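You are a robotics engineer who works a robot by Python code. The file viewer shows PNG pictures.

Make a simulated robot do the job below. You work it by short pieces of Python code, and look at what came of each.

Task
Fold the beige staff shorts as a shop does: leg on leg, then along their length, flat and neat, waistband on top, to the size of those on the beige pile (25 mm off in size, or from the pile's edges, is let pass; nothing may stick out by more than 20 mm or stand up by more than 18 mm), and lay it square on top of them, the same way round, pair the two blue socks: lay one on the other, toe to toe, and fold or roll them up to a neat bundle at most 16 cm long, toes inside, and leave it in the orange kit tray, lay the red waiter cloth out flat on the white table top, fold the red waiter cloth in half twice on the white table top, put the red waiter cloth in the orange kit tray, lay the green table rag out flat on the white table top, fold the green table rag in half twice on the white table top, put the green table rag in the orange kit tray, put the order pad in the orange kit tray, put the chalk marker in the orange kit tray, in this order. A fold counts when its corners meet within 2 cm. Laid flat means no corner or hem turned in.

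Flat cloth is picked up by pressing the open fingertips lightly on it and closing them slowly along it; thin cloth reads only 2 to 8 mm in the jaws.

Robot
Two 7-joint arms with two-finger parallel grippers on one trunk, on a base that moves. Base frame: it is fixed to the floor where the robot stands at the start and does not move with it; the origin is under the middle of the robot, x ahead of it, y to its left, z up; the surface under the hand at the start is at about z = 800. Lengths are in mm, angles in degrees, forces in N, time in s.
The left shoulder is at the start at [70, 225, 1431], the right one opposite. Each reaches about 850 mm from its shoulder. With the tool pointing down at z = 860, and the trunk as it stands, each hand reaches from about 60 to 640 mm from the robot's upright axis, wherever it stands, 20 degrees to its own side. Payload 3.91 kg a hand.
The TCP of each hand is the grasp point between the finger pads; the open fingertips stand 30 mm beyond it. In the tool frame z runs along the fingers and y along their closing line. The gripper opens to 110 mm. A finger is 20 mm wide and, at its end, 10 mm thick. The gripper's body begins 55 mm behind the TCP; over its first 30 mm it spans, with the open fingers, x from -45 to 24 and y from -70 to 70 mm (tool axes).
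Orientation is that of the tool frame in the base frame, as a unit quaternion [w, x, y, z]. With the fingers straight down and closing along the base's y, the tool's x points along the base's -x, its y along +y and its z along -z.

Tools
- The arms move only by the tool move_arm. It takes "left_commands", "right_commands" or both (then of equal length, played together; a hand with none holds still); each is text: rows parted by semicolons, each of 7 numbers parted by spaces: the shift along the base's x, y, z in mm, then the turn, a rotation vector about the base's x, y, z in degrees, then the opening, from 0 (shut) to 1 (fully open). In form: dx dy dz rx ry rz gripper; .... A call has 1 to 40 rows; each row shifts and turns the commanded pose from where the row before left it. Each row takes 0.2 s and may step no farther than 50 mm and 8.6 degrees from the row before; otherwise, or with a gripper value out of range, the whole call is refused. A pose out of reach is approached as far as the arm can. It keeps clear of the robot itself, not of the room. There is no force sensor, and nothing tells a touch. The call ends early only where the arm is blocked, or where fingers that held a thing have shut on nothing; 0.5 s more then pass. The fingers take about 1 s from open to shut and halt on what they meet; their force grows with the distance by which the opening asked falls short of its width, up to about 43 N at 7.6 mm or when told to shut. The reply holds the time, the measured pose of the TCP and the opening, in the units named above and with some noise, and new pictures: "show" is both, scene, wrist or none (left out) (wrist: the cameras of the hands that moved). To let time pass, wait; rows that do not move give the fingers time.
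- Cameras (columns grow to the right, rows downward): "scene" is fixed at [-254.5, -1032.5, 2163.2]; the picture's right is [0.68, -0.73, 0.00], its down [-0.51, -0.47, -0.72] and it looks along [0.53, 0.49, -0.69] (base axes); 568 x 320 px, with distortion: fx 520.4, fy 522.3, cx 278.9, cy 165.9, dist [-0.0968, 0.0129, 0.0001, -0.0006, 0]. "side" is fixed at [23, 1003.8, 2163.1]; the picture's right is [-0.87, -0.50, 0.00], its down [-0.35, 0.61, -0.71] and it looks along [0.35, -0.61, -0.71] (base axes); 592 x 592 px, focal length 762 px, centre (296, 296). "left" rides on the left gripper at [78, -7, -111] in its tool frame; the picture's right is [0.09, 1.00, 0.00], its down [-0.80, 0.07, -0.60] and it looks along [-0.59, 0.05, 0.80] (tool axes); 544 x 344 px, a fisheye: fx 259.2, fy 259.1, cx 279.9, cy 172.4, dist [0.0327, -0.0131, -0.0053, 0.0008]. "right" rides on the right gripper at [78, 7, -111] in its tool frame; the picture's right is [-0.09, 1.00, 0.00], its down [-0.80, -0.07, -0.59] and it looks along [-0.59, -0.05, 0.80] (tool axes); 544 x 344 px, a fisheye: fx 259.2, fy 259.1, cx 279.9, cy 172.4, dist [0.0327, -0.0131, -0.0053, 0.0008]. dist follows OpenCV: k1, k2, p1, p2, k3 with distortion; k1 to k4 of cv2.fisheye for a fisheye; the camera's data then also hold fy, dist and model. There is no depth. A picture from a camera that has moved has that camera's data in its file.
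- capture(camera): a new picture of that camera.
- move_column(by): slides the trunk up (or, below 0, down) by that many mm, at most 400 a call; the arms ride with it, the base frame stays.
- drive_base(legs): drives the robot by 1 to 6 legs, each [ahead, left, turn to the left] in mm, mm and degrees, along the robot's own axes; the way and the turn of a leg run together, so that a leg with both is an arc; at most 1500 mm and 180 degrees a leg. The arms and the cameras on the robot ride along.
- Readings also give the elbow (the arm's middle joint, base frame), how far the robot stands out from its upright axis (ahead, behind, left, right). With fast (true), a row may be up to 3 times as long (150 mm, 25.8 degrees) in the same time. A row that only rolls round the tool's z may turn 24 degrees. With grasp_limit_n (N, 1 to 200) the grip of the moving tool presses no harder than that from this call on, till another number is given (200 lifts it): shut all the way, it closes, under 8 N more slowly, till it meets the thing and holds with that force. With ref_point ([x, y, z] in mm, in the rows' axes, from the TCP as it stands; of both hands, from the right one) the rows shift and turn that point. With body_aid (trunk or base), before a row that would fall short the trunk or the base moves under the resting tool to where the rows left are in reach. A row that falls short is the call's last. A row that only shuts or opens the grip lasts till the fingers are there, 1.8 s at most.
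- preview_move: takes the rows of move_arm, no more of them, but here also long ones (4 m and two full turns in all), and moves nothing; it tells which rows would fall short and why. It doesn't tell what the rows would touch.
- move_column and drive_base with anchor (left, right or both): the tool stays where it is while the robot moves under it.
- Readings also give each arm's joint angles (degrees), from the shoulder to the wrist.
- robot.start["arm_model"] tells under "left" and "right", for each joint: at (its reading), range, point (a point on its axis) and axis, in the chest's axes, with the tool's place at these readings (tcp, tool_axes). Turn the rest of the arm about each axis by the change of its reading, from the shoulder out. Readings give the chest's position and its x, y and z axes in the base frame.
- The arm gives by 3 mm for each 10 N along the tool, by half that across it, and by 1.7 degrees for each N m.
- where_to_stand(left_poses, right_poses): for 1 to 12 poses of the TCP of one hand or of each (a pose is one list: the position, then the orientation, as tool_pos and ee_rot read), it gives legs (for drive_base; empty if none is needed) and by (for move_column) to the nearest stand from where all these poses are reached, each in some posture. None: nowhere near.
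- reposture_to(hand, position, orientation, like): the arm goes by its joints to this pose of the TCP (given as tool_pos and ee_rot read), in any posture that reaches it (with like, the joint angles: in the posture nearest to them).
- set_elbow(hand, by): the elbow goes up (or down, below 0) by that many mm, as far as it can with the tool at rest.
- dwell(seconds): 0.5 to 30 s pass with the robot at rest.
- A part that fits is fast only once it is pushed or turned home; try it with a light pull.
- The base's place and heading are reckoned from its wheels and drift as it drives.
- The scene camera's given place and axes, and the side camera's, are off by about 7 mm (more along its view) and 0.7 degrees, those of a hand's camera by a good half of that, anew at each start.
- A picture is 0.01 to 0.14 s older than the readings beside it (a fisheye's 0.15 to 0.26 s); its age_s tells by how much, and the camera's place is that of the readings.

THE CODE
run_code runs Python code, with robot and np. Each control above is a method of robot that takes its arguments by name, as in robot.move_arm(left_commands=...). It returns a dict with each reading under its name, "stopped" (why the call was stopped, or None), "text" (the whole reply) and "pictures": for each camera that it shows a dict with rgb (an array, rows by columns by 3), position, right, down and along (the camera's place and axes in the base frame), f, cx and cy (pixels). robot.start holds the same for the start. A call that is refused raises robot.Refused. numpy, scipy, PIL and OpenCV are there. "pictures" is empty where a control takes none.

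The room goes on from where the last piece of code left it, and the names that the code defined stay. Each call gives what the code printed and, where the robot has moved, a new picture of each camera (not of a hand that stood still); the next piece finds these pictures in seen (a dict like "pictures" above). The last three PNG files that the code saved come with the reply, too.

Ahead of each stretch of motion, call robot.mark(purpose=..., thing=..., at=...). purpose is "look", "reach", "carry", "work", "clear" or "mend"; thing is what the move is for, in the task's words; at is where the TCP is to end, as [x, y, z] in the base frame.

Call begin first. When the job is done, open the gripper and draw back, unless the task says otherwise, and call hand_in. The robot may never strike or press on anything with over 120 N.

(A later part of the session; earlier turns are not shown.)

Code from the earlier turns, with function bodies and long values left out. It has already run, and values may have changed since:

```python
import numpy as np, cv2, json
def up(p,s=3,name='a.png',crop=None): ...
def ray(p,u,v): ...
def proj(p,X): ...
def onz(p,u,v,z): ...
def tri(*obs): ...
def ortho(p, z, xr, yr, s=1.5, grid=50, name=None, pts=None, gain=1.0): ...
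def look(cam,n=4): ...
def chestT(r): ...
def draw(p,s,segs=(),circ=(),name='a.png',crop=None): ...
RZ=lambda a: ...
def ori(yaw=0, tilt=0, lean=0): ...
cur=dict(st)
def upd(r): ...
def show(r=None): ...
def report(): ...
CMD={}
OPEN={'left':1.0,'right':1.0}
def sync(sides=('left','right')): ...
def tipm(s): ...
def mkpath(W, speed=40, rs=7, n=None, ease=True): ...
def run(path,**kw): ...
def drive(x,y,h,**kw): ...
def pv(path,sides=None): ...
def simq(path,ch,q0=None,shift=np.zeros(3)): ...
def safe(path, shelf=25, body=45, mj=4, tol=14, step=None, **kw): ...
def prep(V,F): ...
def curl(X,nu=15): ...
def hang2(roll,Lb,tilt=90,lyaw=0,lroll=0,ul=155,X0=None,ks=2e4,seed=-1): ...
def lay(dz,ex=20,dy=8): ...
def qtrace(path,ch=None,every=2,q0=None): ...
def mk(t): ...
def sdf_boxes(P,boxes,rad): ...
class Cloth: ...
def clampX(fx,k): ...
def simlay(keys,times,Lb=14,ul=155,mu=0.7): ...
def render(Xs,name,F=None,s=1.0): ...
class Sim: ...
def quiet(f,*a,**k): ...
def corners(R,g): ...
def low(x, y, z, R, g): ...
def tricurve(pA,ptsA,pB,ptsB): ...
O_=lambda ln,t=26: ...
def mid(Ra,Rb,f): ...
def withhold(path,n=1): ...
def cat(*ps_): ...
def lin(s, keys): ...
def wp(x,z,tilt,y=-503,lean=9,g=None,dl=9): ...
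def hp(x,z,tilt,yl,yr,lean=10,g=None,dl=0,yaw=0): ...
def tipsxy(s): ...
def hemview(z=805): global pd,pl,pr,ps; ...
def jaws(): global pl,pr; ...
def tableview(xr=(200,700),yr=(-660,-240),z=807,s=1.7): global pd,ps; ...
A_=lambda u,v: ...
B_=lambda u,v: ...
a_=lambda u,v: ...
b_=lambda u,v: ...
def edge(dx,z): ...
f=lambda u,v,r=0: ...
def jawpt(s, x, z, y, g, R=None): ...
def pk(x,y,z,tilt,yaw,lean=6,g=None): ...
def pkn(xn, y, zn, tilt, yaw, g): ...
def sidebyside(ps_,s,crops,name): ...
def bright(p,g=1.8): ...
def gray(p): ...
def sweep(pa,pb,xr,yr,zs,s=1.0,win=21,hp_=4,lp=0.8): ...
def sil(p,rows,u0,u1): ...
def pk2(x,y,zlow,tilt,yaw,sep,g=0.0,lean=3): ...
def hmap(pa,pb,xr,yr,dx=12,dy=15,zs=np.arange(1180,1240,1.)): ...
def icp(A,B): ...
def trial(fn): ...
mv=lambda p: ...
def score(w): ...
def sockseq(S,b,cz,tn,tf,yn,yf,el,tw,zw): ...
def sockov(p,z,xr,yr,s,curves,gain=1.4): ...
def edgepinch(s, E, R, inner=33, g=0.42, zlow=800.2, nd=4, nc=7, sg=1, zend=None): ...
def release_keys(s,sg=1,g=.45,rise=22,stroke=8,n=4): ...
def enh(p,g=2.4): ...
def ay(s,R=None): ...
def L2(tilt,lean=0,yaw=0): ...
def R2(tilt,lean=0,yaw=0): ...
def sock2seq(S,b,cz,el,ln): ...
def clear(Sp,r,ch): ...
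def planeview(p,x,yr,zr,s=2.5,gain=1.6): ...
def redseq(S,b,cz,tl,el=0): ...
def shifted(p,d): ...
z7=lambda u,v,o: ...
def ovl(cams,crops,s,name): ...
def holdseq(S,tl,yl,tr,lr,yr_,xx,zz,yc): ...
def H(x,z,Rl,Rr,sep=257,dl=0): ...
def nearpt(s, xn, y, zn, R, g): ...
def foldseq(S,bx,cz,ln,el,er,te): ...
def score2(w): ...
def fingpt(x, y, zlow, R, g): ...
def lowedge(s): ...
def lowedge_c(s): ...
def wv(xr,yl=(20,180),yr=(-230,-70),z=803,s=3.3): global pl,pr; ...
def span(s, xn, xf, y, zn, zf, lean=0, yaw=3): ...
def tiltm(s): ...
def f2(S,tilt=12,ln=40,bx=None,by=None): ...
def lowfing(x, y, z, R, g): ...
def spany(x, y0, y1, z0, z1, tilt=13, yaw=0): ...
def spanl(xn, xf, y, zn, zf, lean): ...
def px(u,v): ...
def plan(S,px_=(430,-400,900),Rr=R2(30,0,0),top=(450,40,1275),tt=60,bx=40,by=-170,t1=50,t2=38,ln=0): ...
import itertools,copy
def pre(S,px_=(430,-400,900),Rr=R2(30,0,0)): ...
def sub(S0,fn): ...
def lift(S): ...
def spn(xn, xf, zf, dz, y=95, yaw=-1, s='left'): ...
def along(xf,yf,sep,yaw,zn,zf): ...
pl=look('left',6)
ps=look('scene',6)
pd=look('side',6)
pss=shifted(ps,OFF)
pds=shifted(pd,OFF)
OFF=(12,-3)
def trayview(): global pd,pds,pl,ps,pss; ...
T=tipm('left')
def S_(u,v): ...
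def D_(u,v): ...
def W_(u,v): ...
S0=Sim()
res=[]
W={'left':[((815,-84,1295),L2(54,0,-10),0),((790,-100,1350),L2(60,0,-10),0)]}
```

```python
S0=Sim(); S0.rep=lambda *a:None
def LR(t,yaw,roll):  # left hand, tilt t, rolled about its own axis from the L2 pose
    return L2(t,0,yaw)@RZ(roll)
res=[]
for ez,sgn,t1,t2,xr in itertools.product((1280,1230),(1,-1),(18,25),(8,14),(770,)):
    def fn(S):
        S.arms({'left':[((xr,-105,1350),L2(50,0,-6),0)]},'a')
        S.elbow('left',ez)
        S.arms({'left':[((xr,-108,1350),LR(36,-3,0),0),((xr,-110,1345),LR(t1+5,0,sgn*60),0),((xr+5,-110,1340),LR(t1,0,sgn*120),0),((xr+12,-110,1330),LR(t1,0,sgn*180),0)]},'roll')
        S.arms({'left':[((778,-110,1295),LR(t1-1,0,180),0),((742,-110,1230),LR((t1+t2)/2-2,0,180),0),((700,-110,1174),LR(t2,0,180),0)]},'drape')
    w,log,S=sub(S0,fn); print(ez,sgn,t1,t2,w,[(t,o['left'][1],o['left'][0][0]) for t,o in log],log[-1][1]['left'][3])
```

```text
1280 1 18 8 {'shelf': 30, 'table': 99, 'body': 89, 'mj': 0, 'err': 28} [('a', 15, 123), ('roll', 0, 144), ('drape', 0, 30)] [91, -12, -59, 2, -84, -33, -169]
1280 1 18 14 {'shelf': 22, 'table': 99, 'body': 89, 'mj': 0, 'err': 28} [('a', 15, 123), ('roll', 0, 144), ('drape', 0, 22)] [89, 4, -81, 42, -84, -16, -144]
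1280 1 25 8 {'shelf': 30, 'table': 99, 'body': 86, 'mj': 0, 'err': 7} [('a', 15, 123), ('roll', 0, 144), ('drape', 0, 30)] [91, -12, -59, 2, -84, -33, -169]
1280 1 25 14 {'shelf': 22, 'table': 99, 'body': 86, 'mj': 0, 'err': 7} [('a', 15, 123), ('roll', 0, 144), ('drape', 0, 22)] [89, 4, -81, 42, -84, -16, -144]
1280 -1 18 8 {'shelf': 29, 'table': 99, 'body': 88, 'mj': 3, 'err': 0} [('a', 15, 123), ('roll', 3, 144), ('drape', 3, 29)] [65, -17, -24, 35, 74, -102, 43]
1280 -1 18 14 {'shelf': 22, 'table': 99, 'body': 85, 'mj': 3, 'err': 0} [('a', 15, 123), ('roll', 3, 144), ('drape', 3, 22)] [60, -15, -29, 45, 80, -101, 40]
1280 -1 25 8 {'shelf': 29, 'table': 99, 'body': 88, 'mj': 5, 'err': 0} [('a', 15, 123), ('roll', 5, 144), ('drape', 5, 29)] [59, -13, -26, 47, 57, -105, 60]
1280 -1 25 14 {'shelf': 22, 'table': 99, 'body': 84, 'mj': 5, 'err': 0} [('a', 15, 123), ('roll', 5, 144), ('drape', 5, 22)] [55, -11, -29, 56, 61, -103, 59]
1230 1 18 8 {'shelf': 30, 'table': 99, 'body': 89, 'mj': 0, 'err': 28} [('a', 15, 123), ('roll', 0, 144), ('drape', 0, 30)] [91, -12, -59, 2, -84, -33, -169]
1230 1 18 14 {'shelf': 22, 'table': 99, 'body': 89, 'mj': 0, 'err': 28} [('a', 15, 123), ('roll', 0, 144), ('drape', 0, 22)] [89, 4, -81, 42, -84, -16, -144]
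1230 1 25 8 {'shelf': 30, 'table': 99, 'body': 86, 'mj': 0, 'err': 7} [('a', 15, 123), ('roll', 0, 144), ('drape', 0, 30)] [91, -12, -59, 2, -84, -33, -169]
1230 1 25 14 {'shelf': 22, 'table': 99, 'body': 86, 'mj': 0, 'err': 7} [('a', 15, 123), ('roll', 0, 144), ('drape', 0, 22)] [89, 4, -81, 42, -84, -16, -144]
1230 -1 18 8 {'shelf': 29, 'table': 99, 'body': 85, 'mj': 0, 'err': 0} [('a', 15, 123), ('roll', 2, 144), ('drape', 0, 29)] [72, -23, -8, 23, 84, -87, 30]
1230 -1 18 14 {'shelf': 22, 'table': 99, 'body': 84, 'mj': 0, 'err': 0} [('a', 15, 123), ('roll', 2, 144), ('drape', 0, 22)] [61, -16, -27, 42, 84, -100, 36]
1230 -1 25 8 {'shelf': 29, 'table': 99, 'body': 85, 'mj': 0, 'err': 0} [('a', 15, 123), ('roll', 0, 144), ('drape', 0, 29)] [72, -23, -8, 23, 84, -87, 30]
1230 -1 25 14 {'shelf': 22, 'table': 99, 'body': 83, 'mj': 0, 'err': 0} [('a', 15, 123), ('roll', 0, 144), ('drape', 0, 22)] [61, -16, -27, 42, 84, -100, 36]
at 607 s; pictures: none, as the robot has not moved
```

```python
for ta,ez,t1,t2 in itertools.product((44,50),(1330,1305,1280),(22,),(8,12)):
    def fn(S):
        S.arms({'left':[((765,-105,1350),L2(ta,0,-6),0)]},'a')
        S.elbow('left',ez)
        S.arms({'left':[((765,-108,1350),LR(t1+6,-2,0),0),((768,-110,1348),LR(t1+2,0,-60),0),((772,-110,1345),LR(t1,0,-120),0),((780,-110,1335),LR(t1,0,-180),0)]},'roll')
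        S.arms({'left':[((778,-110,1295),LR(t1-2,0,180),0),((742,-110,1230),LR((t1+t2)/2-2,0,180),0),((700,-110,1174),LR(t2,0,180),0)]},'drape')
    w,log,S=sub(S0,fn); print(ta,ez,t1,t2,w,[(t,o['left'][1],o['left'][0][0]) for t,o in log],log[-2][1]['left'][3],log[-1][1]['left'][3])
```

```text
44 1330 22 8 {'shelf': 29, 'table': 99, 'body': 81, 'mj': 8, 'err': 0} [('a', 8, 124), ('roll', 9, 156), ('drape', 9, 29)] [75, -14, -13, 43, 15, -98, 94] [52, -11, -18, 58, 18, -105, 93]
44 1330 22 12 {'shelf': 25, 'table': 99, 'body': 78, 'mj': 8, 'err': 0} [('a', 8, 124), ('roll', 9, 156), ('drape', 9, 25)] [75, -14, -13, 43, 15, -98, 94] [49, -10, -20, 64, 18, -103, 93]
44 1305 22 8 {'shelf': 29, 'table': 99, 'body': 86, 'mj': 6, 'err': 0} [('a', 8, 124), ('roll', 7, 156), ('drape', 6, 29)] [78, -16, -15, 37, 36, -96, 75] [56, -12, -24, 52, 45, -105, 71]
44 1305 22 12 {'shelf': 25, 'table': 99, 'body': 83, 'mj': 6, 'err': 0} [('a', 8, 124), ('roll', 7, 156), ('drape', 6, 25)] [78, -16, -15, 37, 36, -96, 75] [53, -11, -26, 58, 47, -104, 71]
44 1280 22 8 {'shelf': 29, 'table': 99, 'body': 87, 'mj': 2, 'err': 0} [('a', 8, 124), ('roll', 2, 156), ('drape', 2, 29)] [86, -20, -8, 23, 55, -88, 56] [68, -20, -19, 29, 80, -97, 36]
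44 1280 22 12 {'shelf': 25, 'table': 99, 'body': 85, 'mj': 0, 'err': 0} [('a', 8, 124), ('roll', 2, 156), ('drape', 0, 25)] [86, -20, -8, 23, 55, -88, 56] [64, -18, -24, 37, 84, -99, 34]
50 1330 22 8 {'shelf': 29, 'table': 99, 'body': 79, 'mj': 1, 'err': 0} [('a', 14, 123), ('roll', 1, 144), ('drape', 10, 29)] [74, -13, -9, 44, -3, -98, 109] [52, -12, -11, 59, -4, -105, 110]
50 1330 22 12 {'shelf': 25, 'table': 99, 'body': 75, 'mj': 1, 'err': 0} [('a', 14, 123), ('roll', 1, 144), ('drape', 10, 25)] [74, -13, -9, 44, -3, -98, 109] [48, -11, -13, 65, -4, -103, 111]
50 1305 22 8 {'shelf': 29, 'table': 99, 'body': 83, 'mj': 8, 'err': 0} [('a', 14, 123), ('roll', 8, 144), ('drape', 8, 29)] [76, -15, -14, 41, 24, -97, 86] [54, -11, -21, 57, 29, -105, 84]
50 1305 22 12 {'shelf': 25, 'table': 99, 'body': 80, 'mj': 8, 'err': 0} [('a', 14, 123), ('roll', 8, 144), ('drape', 8, 25)] [76, -15, -14, 41, 24, -97, 86] [51, -10, -23, 62, 30, -103, 84]
50 1280 22 8 {'shelf': 29, 'table': 99, 'body': 88, 'mj': 5, 'err': 0} [('a', 14, 123), ('roll', 5, 144), ('drape', 5, 29)] [81, -18, -13, 32, 45, -94, 67] [60, -13, -26, 46, 59, -105, 58]
50 1280 22 12 {'shelf': 25, 'table': 99, 'body': 86, 'mj': 5, 'err': 0} [('a', 14, 123), ('roll', 5, 144), ('drape', 5, 25)] [81, -18, -13, 32, 45, -94, 67] [57, -12, -29, 52, 62, -104, 57]
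at 607 s; pictures: none, as the robot has not moved
```

```python
safe(mkpath({'left':[((765,-105,1352),L2(47,0,-6),0)]},speed=25),body=30,mj=3,shelf=20)
ez=cur['left_elbow'][2]; print(ez)
upd(robot.set_elbow(hand='left',by=float(1318-ez))); sync(['left']); show(); print(cur['left_elbow'])
W={'left':[((765,-108,1350),LR(28,-2,0),0),((768,-110,1348),LR(24,0,-60),0),((772,-110,1345),LR(22,0,-120),0),((780,-110,1337),LR(22,0,-180),0)]}
path=mkpath(W,speed=25,rs=8); print(len(path['left'][0]),simq(path,chestT(cur)),pv(path)[:150])
```

```text
left tip [ 763.3 -104.8 1353.1] err [-1.7  0.2  1.1] w 11.3 q [92, 19, -67, 70, -74, -37, 31]
1455.0
left [742.5, -102.3, 1373.0] w 11.3 q [62.7, -0.8, -14.1, 72.4, -67.1, -82.1, -13.4]
right [494.6, -444.4, 1045.9] w 49.4 q [-10.9, 8.6, 15.3, 115.8, -51.8, -69.2, -46.4]
base [33.5, -166.3, 0.2] chest [36.6, -164.9, 1438.8] t 610.4
[376.0, 53.0, 1319.0]
27 {'left': ([154, 99, 86, 99], 8, 0, [77, -14, -13, 41, 20, -97, 89])} every row is in reach
at 611 s; pictures: scene, left, side
```

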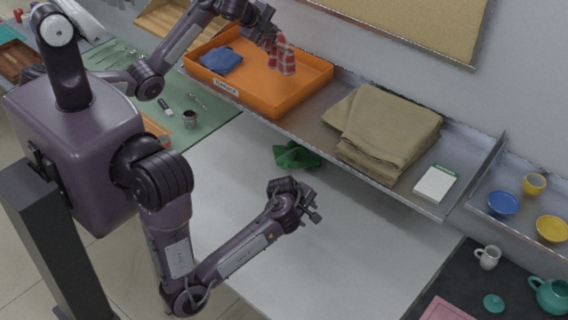

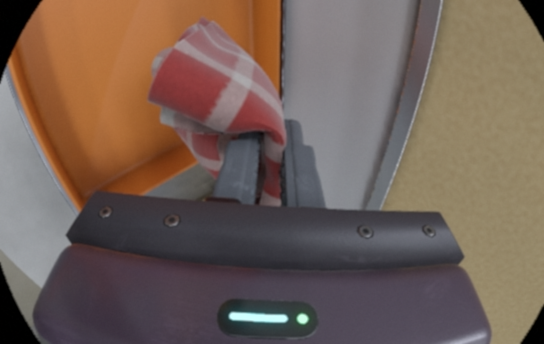

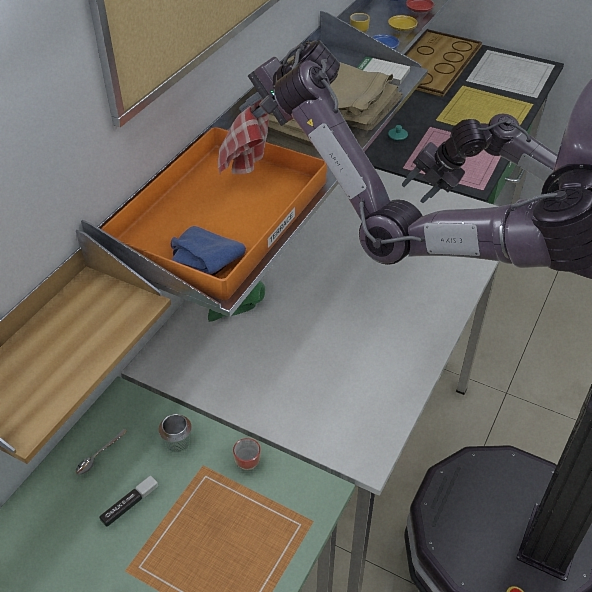

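```python
safe(path,body=30,mj=3,shelf=20,step=14); trayview()
sidebyside([enh(ps,1.2),enh(pd,1.2)],6,[(230,0,340,110),(180,80,300,190)],'c.png')
```

```text
left tip [ 769.6 -110.2 1347.3] err [ 0.2 -0.5  0.3] w 4.2 q [79, -12, 0, 41, -48, -100, 53]
left shelf,table,wall,body [203, 99, 133, 99] elbow [392.0, -0.9, 1400.0]
right shelf,table,wall,body [72, 99, 377, 85] elbow [65.1, -438.0, 1144.0]
arms 310
Traceback (most recent call last):
  File "code322", line 1, in <module>
    safe(path,body=30,mj=3,shelf=20,step=14); trayview()
    ~~~~^^^^^^^^^^^^^^^^^^^^^^^^^^^^^^^^^^^^
  File "code59", line 15, in safe
    if dq>tol and a+step<N: report(); raise RuntimeError('posture differs %s'%o)
                                      ^^^^^^^^^^^^^^^^^^^^^^^^^^^^^^^^^^^^^^^^^^
RuntimeError: posture differs {'left': ([154, 99, 109, 99], 10, 0, [75, -13, -5, 47, -25, -100, 32])}
at 615 s; pictures: scene, left, side
```

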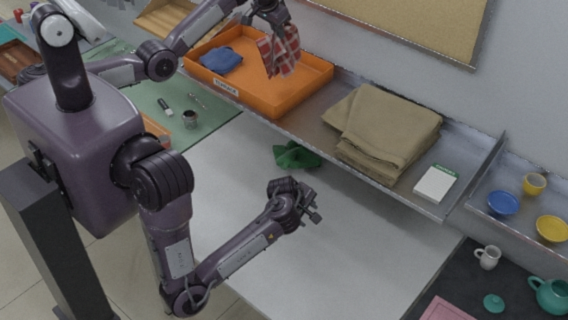

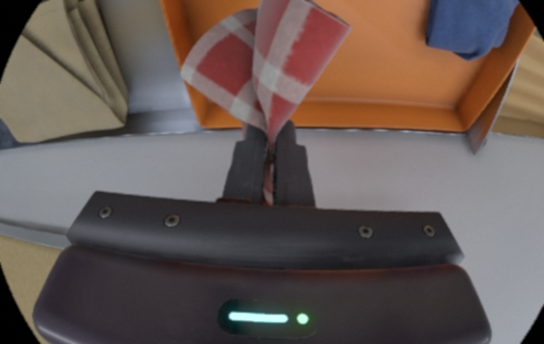

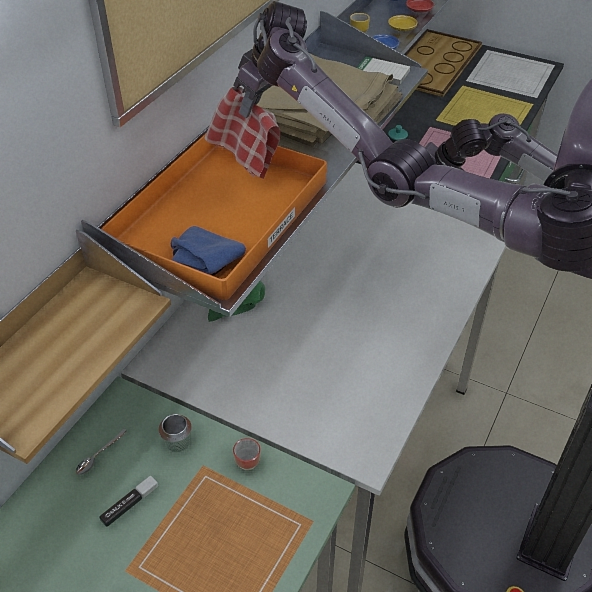

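```python
pl=look('left',8); ps=look('scene',8); pd=look('side',8); pss=shifted(ps,OFF); pds=shifted(pd,OFF)
up(enh(pl,1.2),5,'a.png',(160,0,400,210))
sidebyside([enh(ps,1.3),enh(pd,1.3)],7,[(230,0,330,110),(190,80,300,190)],'c.png')
```

```text
at 615 s; pictures: a.png, c.png
```

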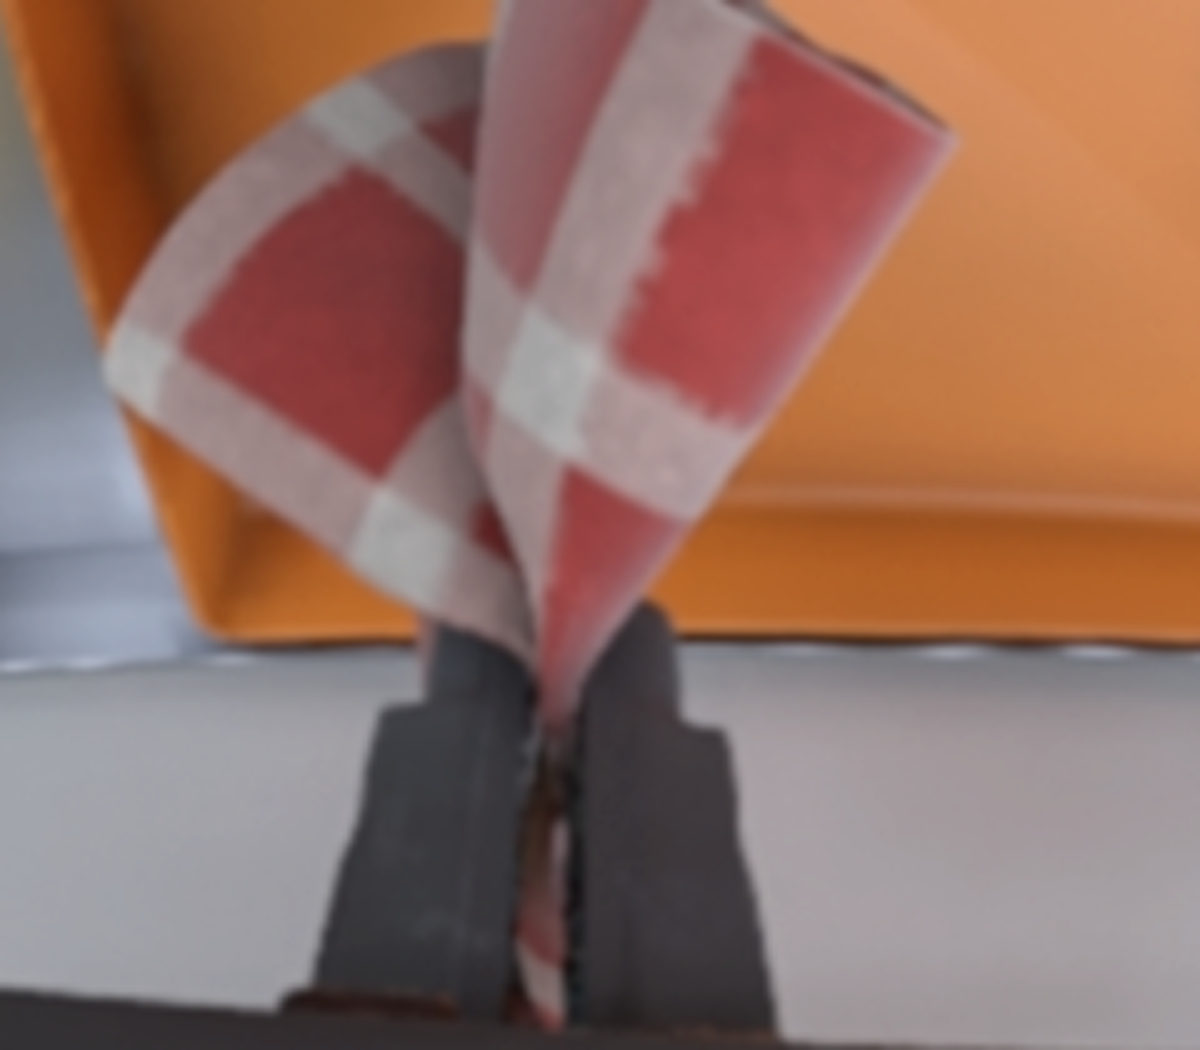

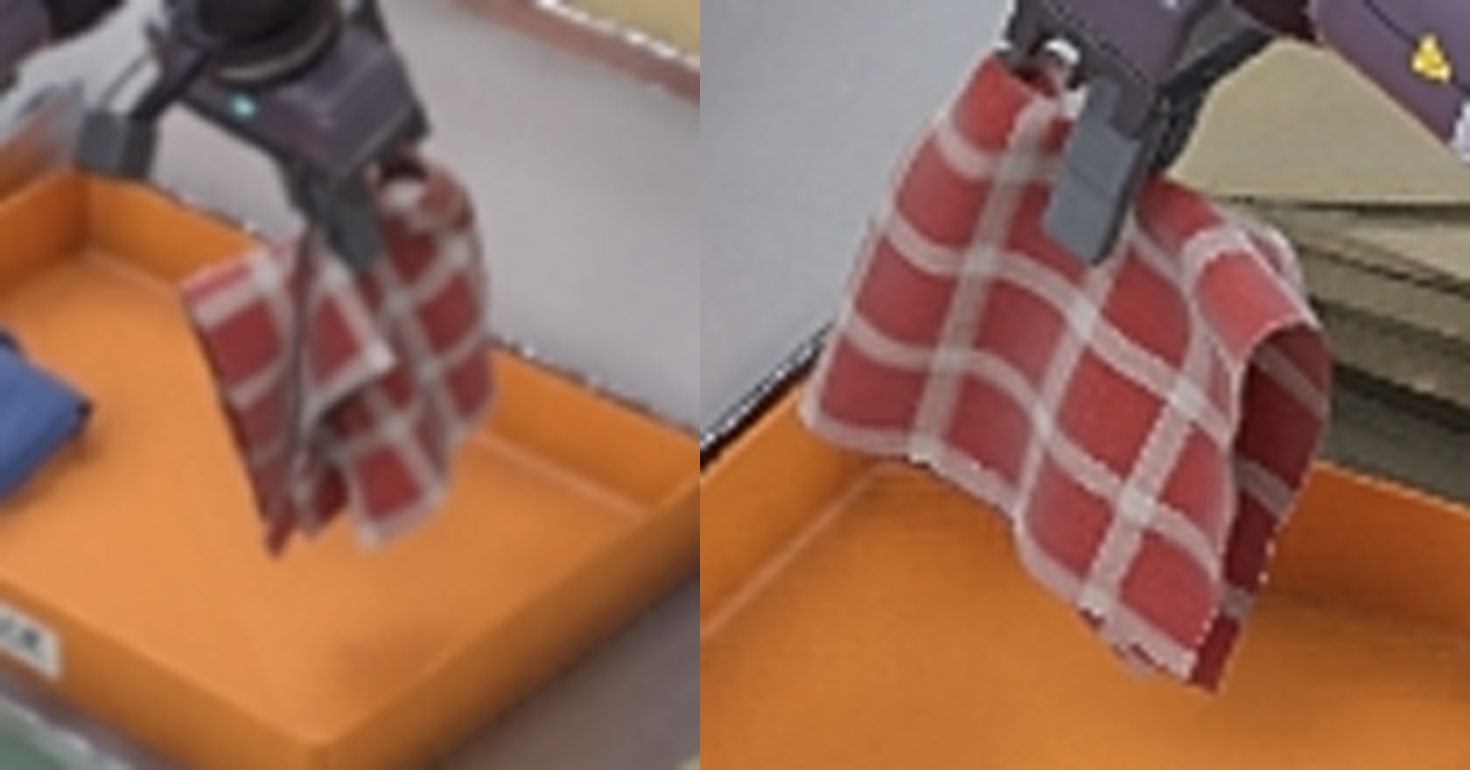

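```python
import time, inspect
report()
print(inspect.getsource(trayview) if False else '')
trayview()
```

```text
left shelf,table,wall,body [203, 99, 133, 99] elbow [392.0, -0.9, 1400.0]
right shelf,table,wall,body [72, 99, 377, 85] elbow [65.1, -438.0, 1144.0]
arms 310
at 615 s; pictures: a.png, c.png
```

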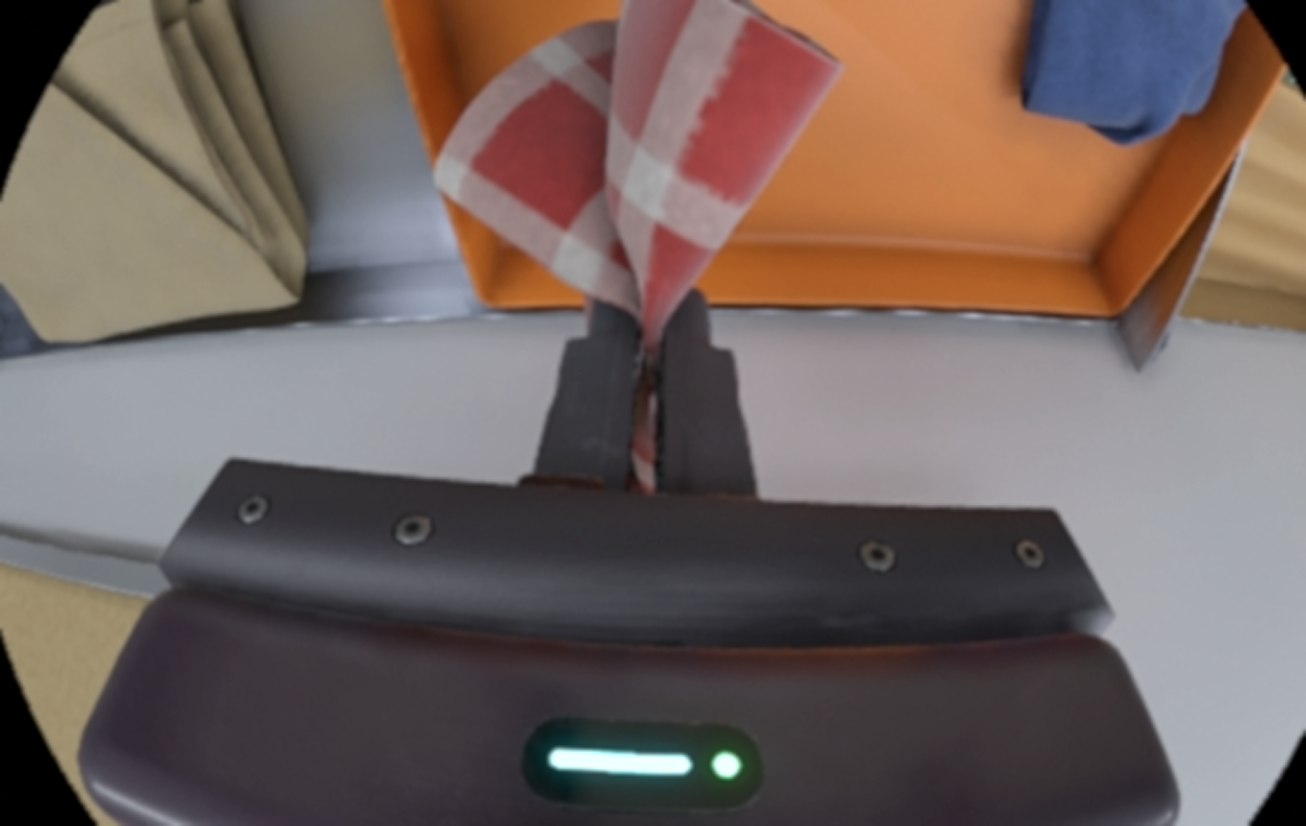

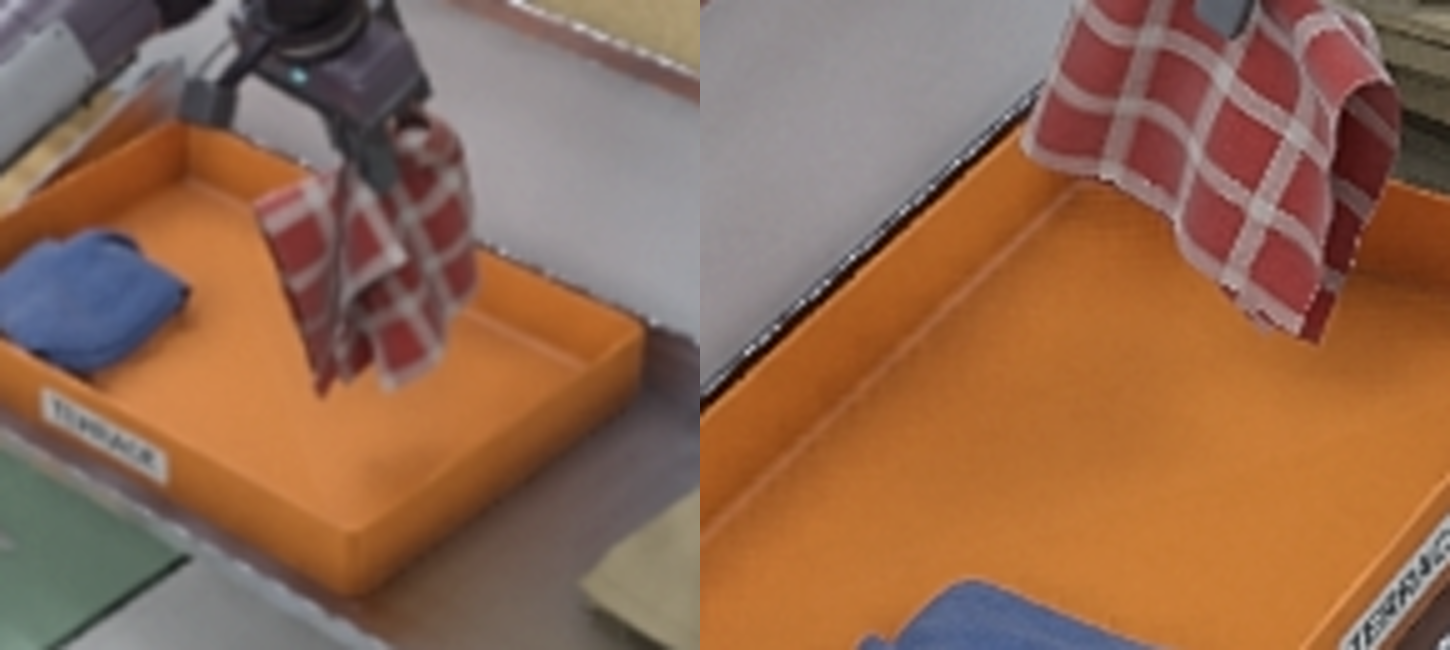

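```python
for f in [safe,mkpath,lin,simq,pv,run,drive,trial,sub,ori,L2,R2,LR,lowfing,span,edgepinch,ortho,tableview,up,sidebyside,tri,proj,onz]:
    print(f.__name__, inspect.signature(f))
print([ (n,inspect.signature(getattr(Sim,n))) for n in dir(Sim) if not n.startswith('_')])
print(np.round(tipm('left'),1)); print(np.round(CMD['left'][1],3) if isinstance(CMD['left'],(list,tuple)) else CMD['left'])
print(np.round(LR(22,0,-180),3))
print(np.round(LR(22,0,0),3))
print(cur.keys())
pS=look('scene',3); pD=look('side',3)
up(pS,2.5,'a.png'); up(pD,2,'b.png')
```

```text
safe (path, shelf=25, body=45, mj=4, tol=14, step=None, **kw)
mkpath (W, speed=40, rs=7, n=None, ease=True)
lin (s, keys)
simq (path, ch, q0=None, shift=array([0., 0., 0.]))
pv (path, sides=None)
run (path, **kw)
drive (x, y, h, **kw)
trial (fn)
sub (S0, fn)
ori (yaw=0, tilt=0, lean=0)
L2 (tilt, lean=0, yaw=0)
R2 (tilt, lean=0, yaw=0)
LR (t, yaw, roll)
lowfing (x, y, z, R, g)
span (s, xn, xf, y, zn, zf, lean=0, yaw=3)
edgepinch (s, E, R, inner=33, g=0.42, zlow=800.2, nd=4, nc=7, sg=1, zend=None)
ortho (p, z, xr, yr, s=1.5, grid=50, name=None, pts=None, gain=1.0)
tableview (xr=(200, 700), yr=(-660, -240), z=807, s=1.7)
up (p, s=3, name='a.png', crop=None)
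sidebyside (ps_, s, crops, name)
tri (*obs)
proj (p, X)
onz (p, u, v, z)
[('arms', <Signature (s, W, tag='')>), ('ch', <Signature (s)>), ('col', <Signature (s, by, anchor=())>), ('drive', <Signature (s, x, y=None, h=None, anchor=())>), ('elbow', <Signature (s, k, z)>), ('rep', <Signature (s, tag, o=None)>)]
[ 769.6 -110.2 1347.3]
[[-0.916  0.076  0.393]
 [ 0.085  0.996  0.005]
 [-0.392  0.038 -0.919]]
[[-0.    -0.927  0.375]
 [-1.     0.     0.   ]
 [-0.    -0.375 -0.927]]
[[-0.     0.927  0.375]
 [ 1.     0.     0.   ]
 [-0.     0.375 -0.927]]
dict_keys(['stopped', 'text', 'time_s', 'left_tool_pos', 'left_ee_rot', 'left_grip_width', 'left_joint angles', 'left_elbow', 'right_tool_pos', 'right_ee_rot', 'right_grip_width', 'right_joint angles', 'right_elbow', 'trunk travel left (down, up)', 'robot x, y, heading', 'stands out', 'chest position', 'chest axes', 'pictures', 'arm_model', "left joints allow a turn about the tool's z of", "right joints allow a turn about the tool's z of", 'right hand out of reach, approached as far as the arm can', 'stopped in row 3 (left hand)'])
at 615 s; pictures: a.png, b.png
```

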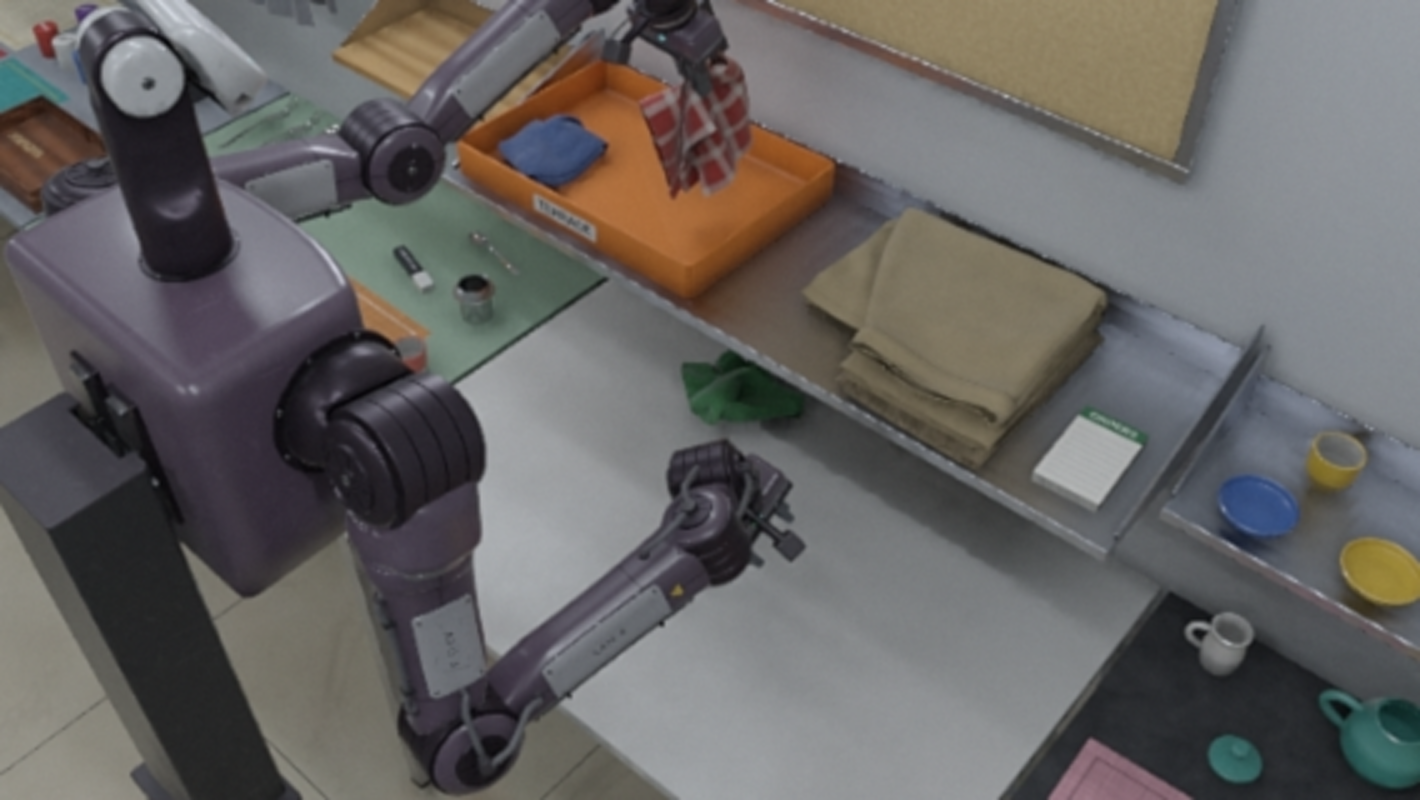

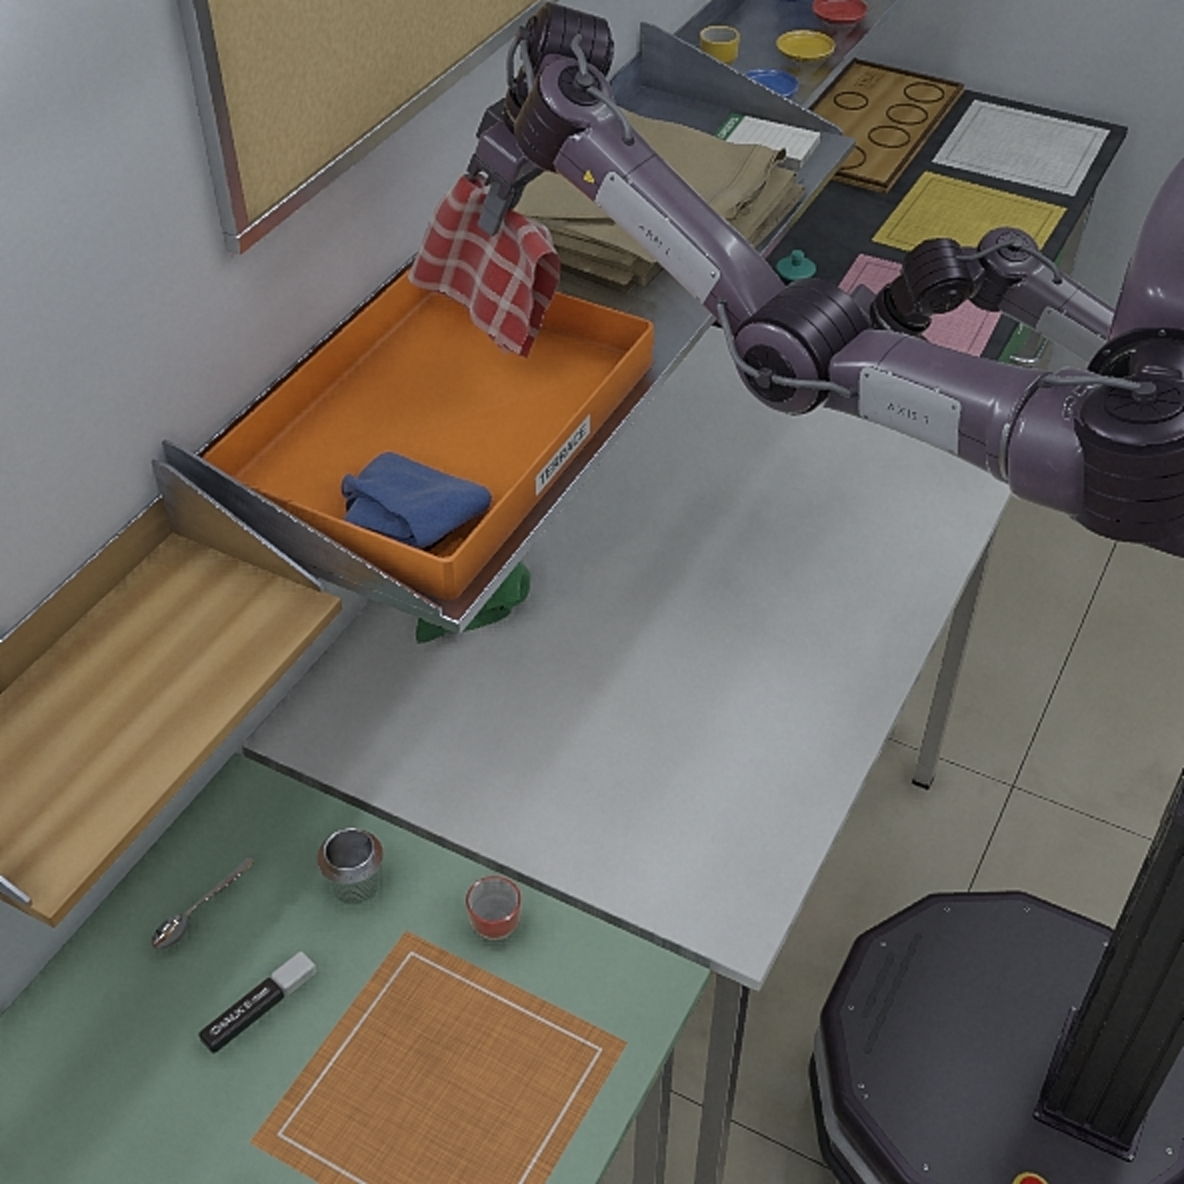

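```python
sync()
print(OPEN)
def plan(S):
    S.arms({'left':[(np.array([772,-104,1345.]),LR(22,0,-120),0),(np.array([780,-100,1337.]),LR(22,0,-180),0)]},'roll')
    S.arms({'left':[(np.array([778,-100,1295.]),LR(20,0,180),0)]},'down')
    S.arms({'left':[(np.array([742,-100,1230.]),LR(13,0,180),0)]},'d2')
    S.arms({'left':[(np.array([700,-100,1174.]),LR(8,0,180),0)]},'d3')
print(trial(plan))
p=mkpath({'left':[(np.array([772,-104,1345.]),LR(22,0,-120),0),(np.array([780,-100,1337.]),LR(22,0,-180),0)]})
print(pv(p))
```

```text
{'left': 0.0, 'right': 0.45}
({'shelf': 29, 'table': 99, 'body': 80, 'mj': 9, 'err': 0, 'gap': 293}, [('roll', {'left': ([182, 99, 86, 99], 10, 0, [74, -12, -8, 45, -4, -99, 109])}, 310), ('down', {'left': ([145, 99, 84, 99], 10, 0, [70, -12, -9, 46, -4, -97, 109])}, 310), ('d2', {'left': ([85, 99, 88, 95], 11, 0, [61, -12, -9, 52, -4, -102, 109])}, 310), ('d3', {'left': ([29, 99, 111, 80], 9, 0, [51, -12, -10, 61, -4, -105, 110])}, 293)])
every row is in reach
at 615 s; pictures: scene, side
```

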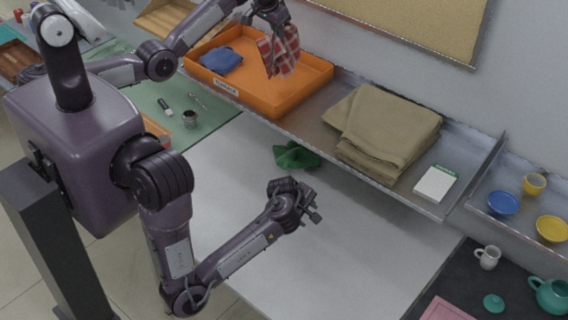

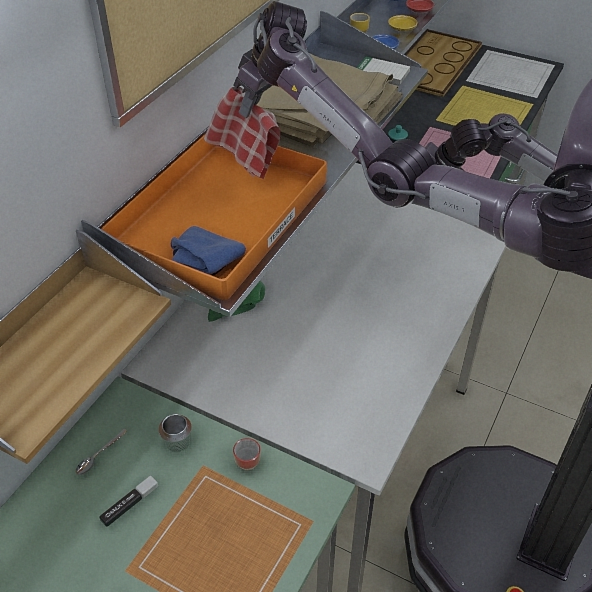

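```python
robot.mark(purpose='carry',thing='red waiter cloth',at=[780,-100,1365])
r=safe(p)
report()
print(np.round(tipm('left'),1),cur['left_grip_width'],cur['left_joint angles'])
trayview()
```

```text
left tip [ 779.6  -99.3 1336.9] err [-0.5  0.6 -0.1] w 4.2 q [73, -12, -10, 48, -1, -100, 106]
left shelf,table,wall,body [182, 99, 92, 99] elbow [387.0, -4.0, 1373.0]
right shelf,table,wall,body [72, 99, 377, 85] elbow [65.1, -438.0, 1144.0]
arms 310
[ 779.6  -99.3 1336.9] 4.2 [73.1, -12.0, -9.5, 48.2, -0.9, -99.9, 106.1]
at 620 s; pictures: scene, left, side, a.png, c.png
```

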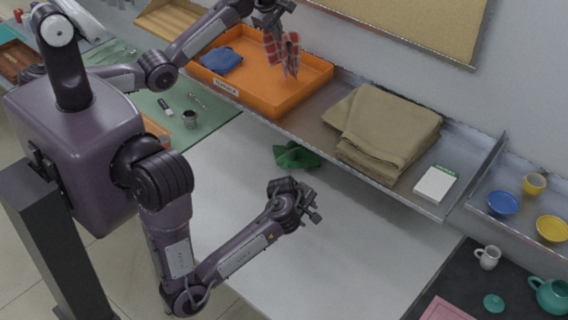

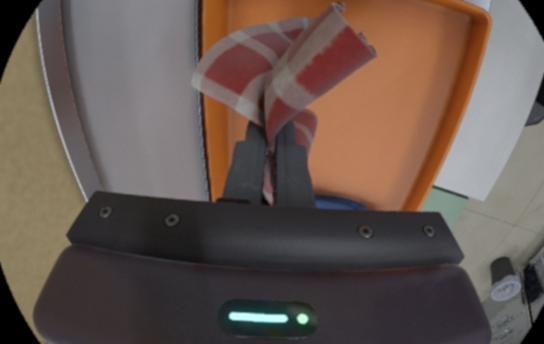

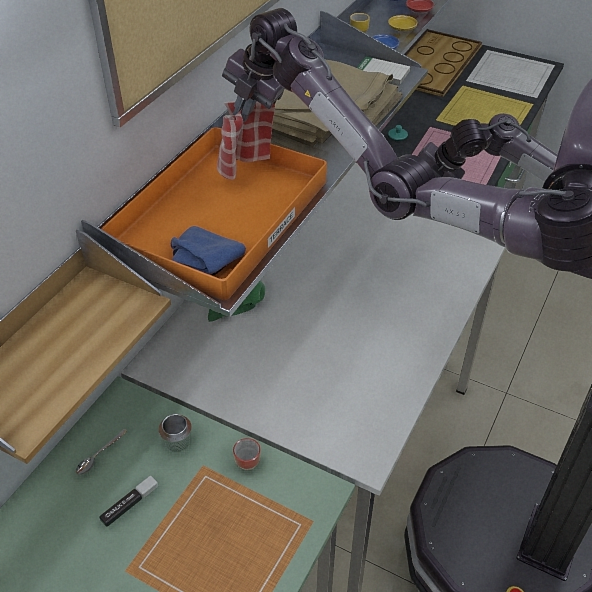

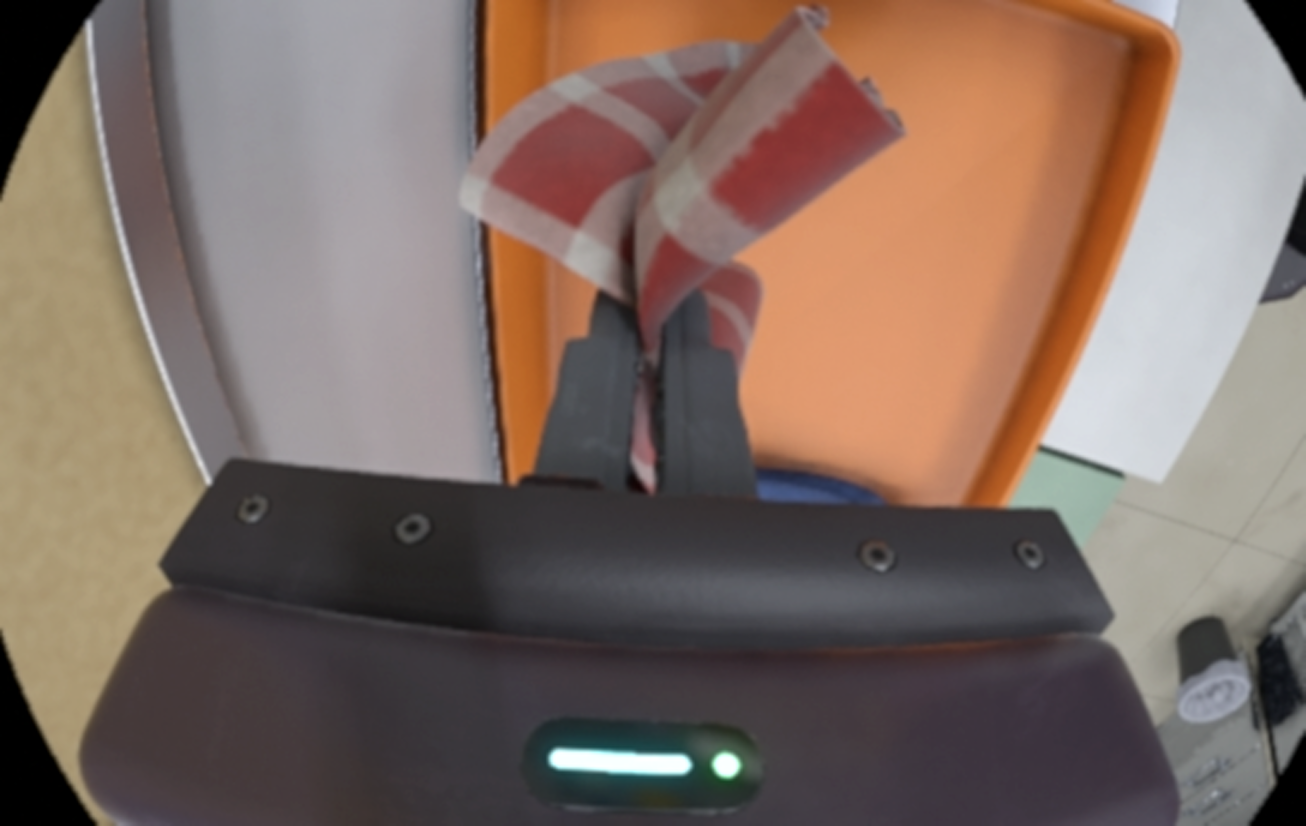

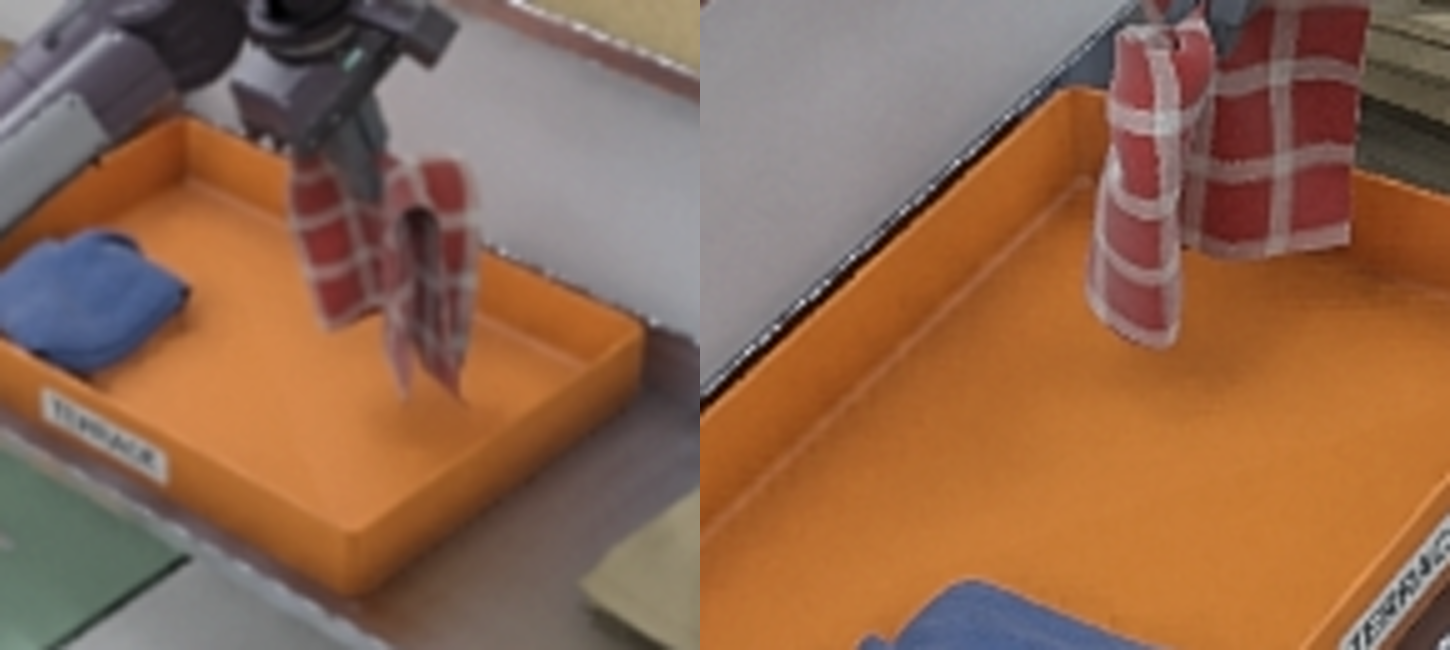

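```python
pS=look('scene',4); pD=look('side',4); pL=look('left',2)
sidebyside([pS,pD],10,[(250,15,320,95),(205,95,285,185)],'a.png')
for nm,pp in (('scene',pS),('side',pD)):
    print(nm,np.round(proj(shifted(pp,OFF),tipm('left')),1))
```

```text
Traceback (most recent call last):
  File "code328", line 2, in <module>
    sidebyside([pS,pD],10,[(250,15,320,95),(205,95,285,185)],'a.png')
    ~~~~~~~~~~^^^^^^^^^^^^^^^^^^^^^^^^^^^^^^^^^^^^^^^^^^^^^^^^^^^^^^^
  File "code180", line 3, in sidebyside
    Image.fromarray(np.hstack([cv2.resize(p['rgb'][c[1]:c[3],c[0]:c[2]],None,fx=s,fy=s,interpolation=cv2.INTER_CUBIC) for p,c in zip(ps_,crops)])).save(name)
                    ~~~~~~~~~^^^^^^^^^^^^^^^^^^^^^^^^^^^^^^^^^^^^^^^^^^^^^^^^^^^^^^^^^^^^^^^^^^^^^^^^^^^^^^^^^^^^^^^^^^^^^^^^^^^^^^^^^^^^^^^^^^^^
ValueError: all the input array dimensions except for the concatenation axis must match exactly, but along dimension 0, the array at index 0 has size 800 and the array at index 1 has size 900
at 620 s; pictures: none, as the robot has not moved
```

```python
sidebyside([pS,pD],10,[(250,5,320,95),(205,95,285,185)],'a.png')
for nm,pp in (('scene',pS),('side',pD)):
    print(nm,np.round(proj(shifted(pp,OFF),tipm('left')),1))
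```

```text
scene [279.7  36.9]
side [241.8 116.1]
at 620 s; pictures: a.png
```

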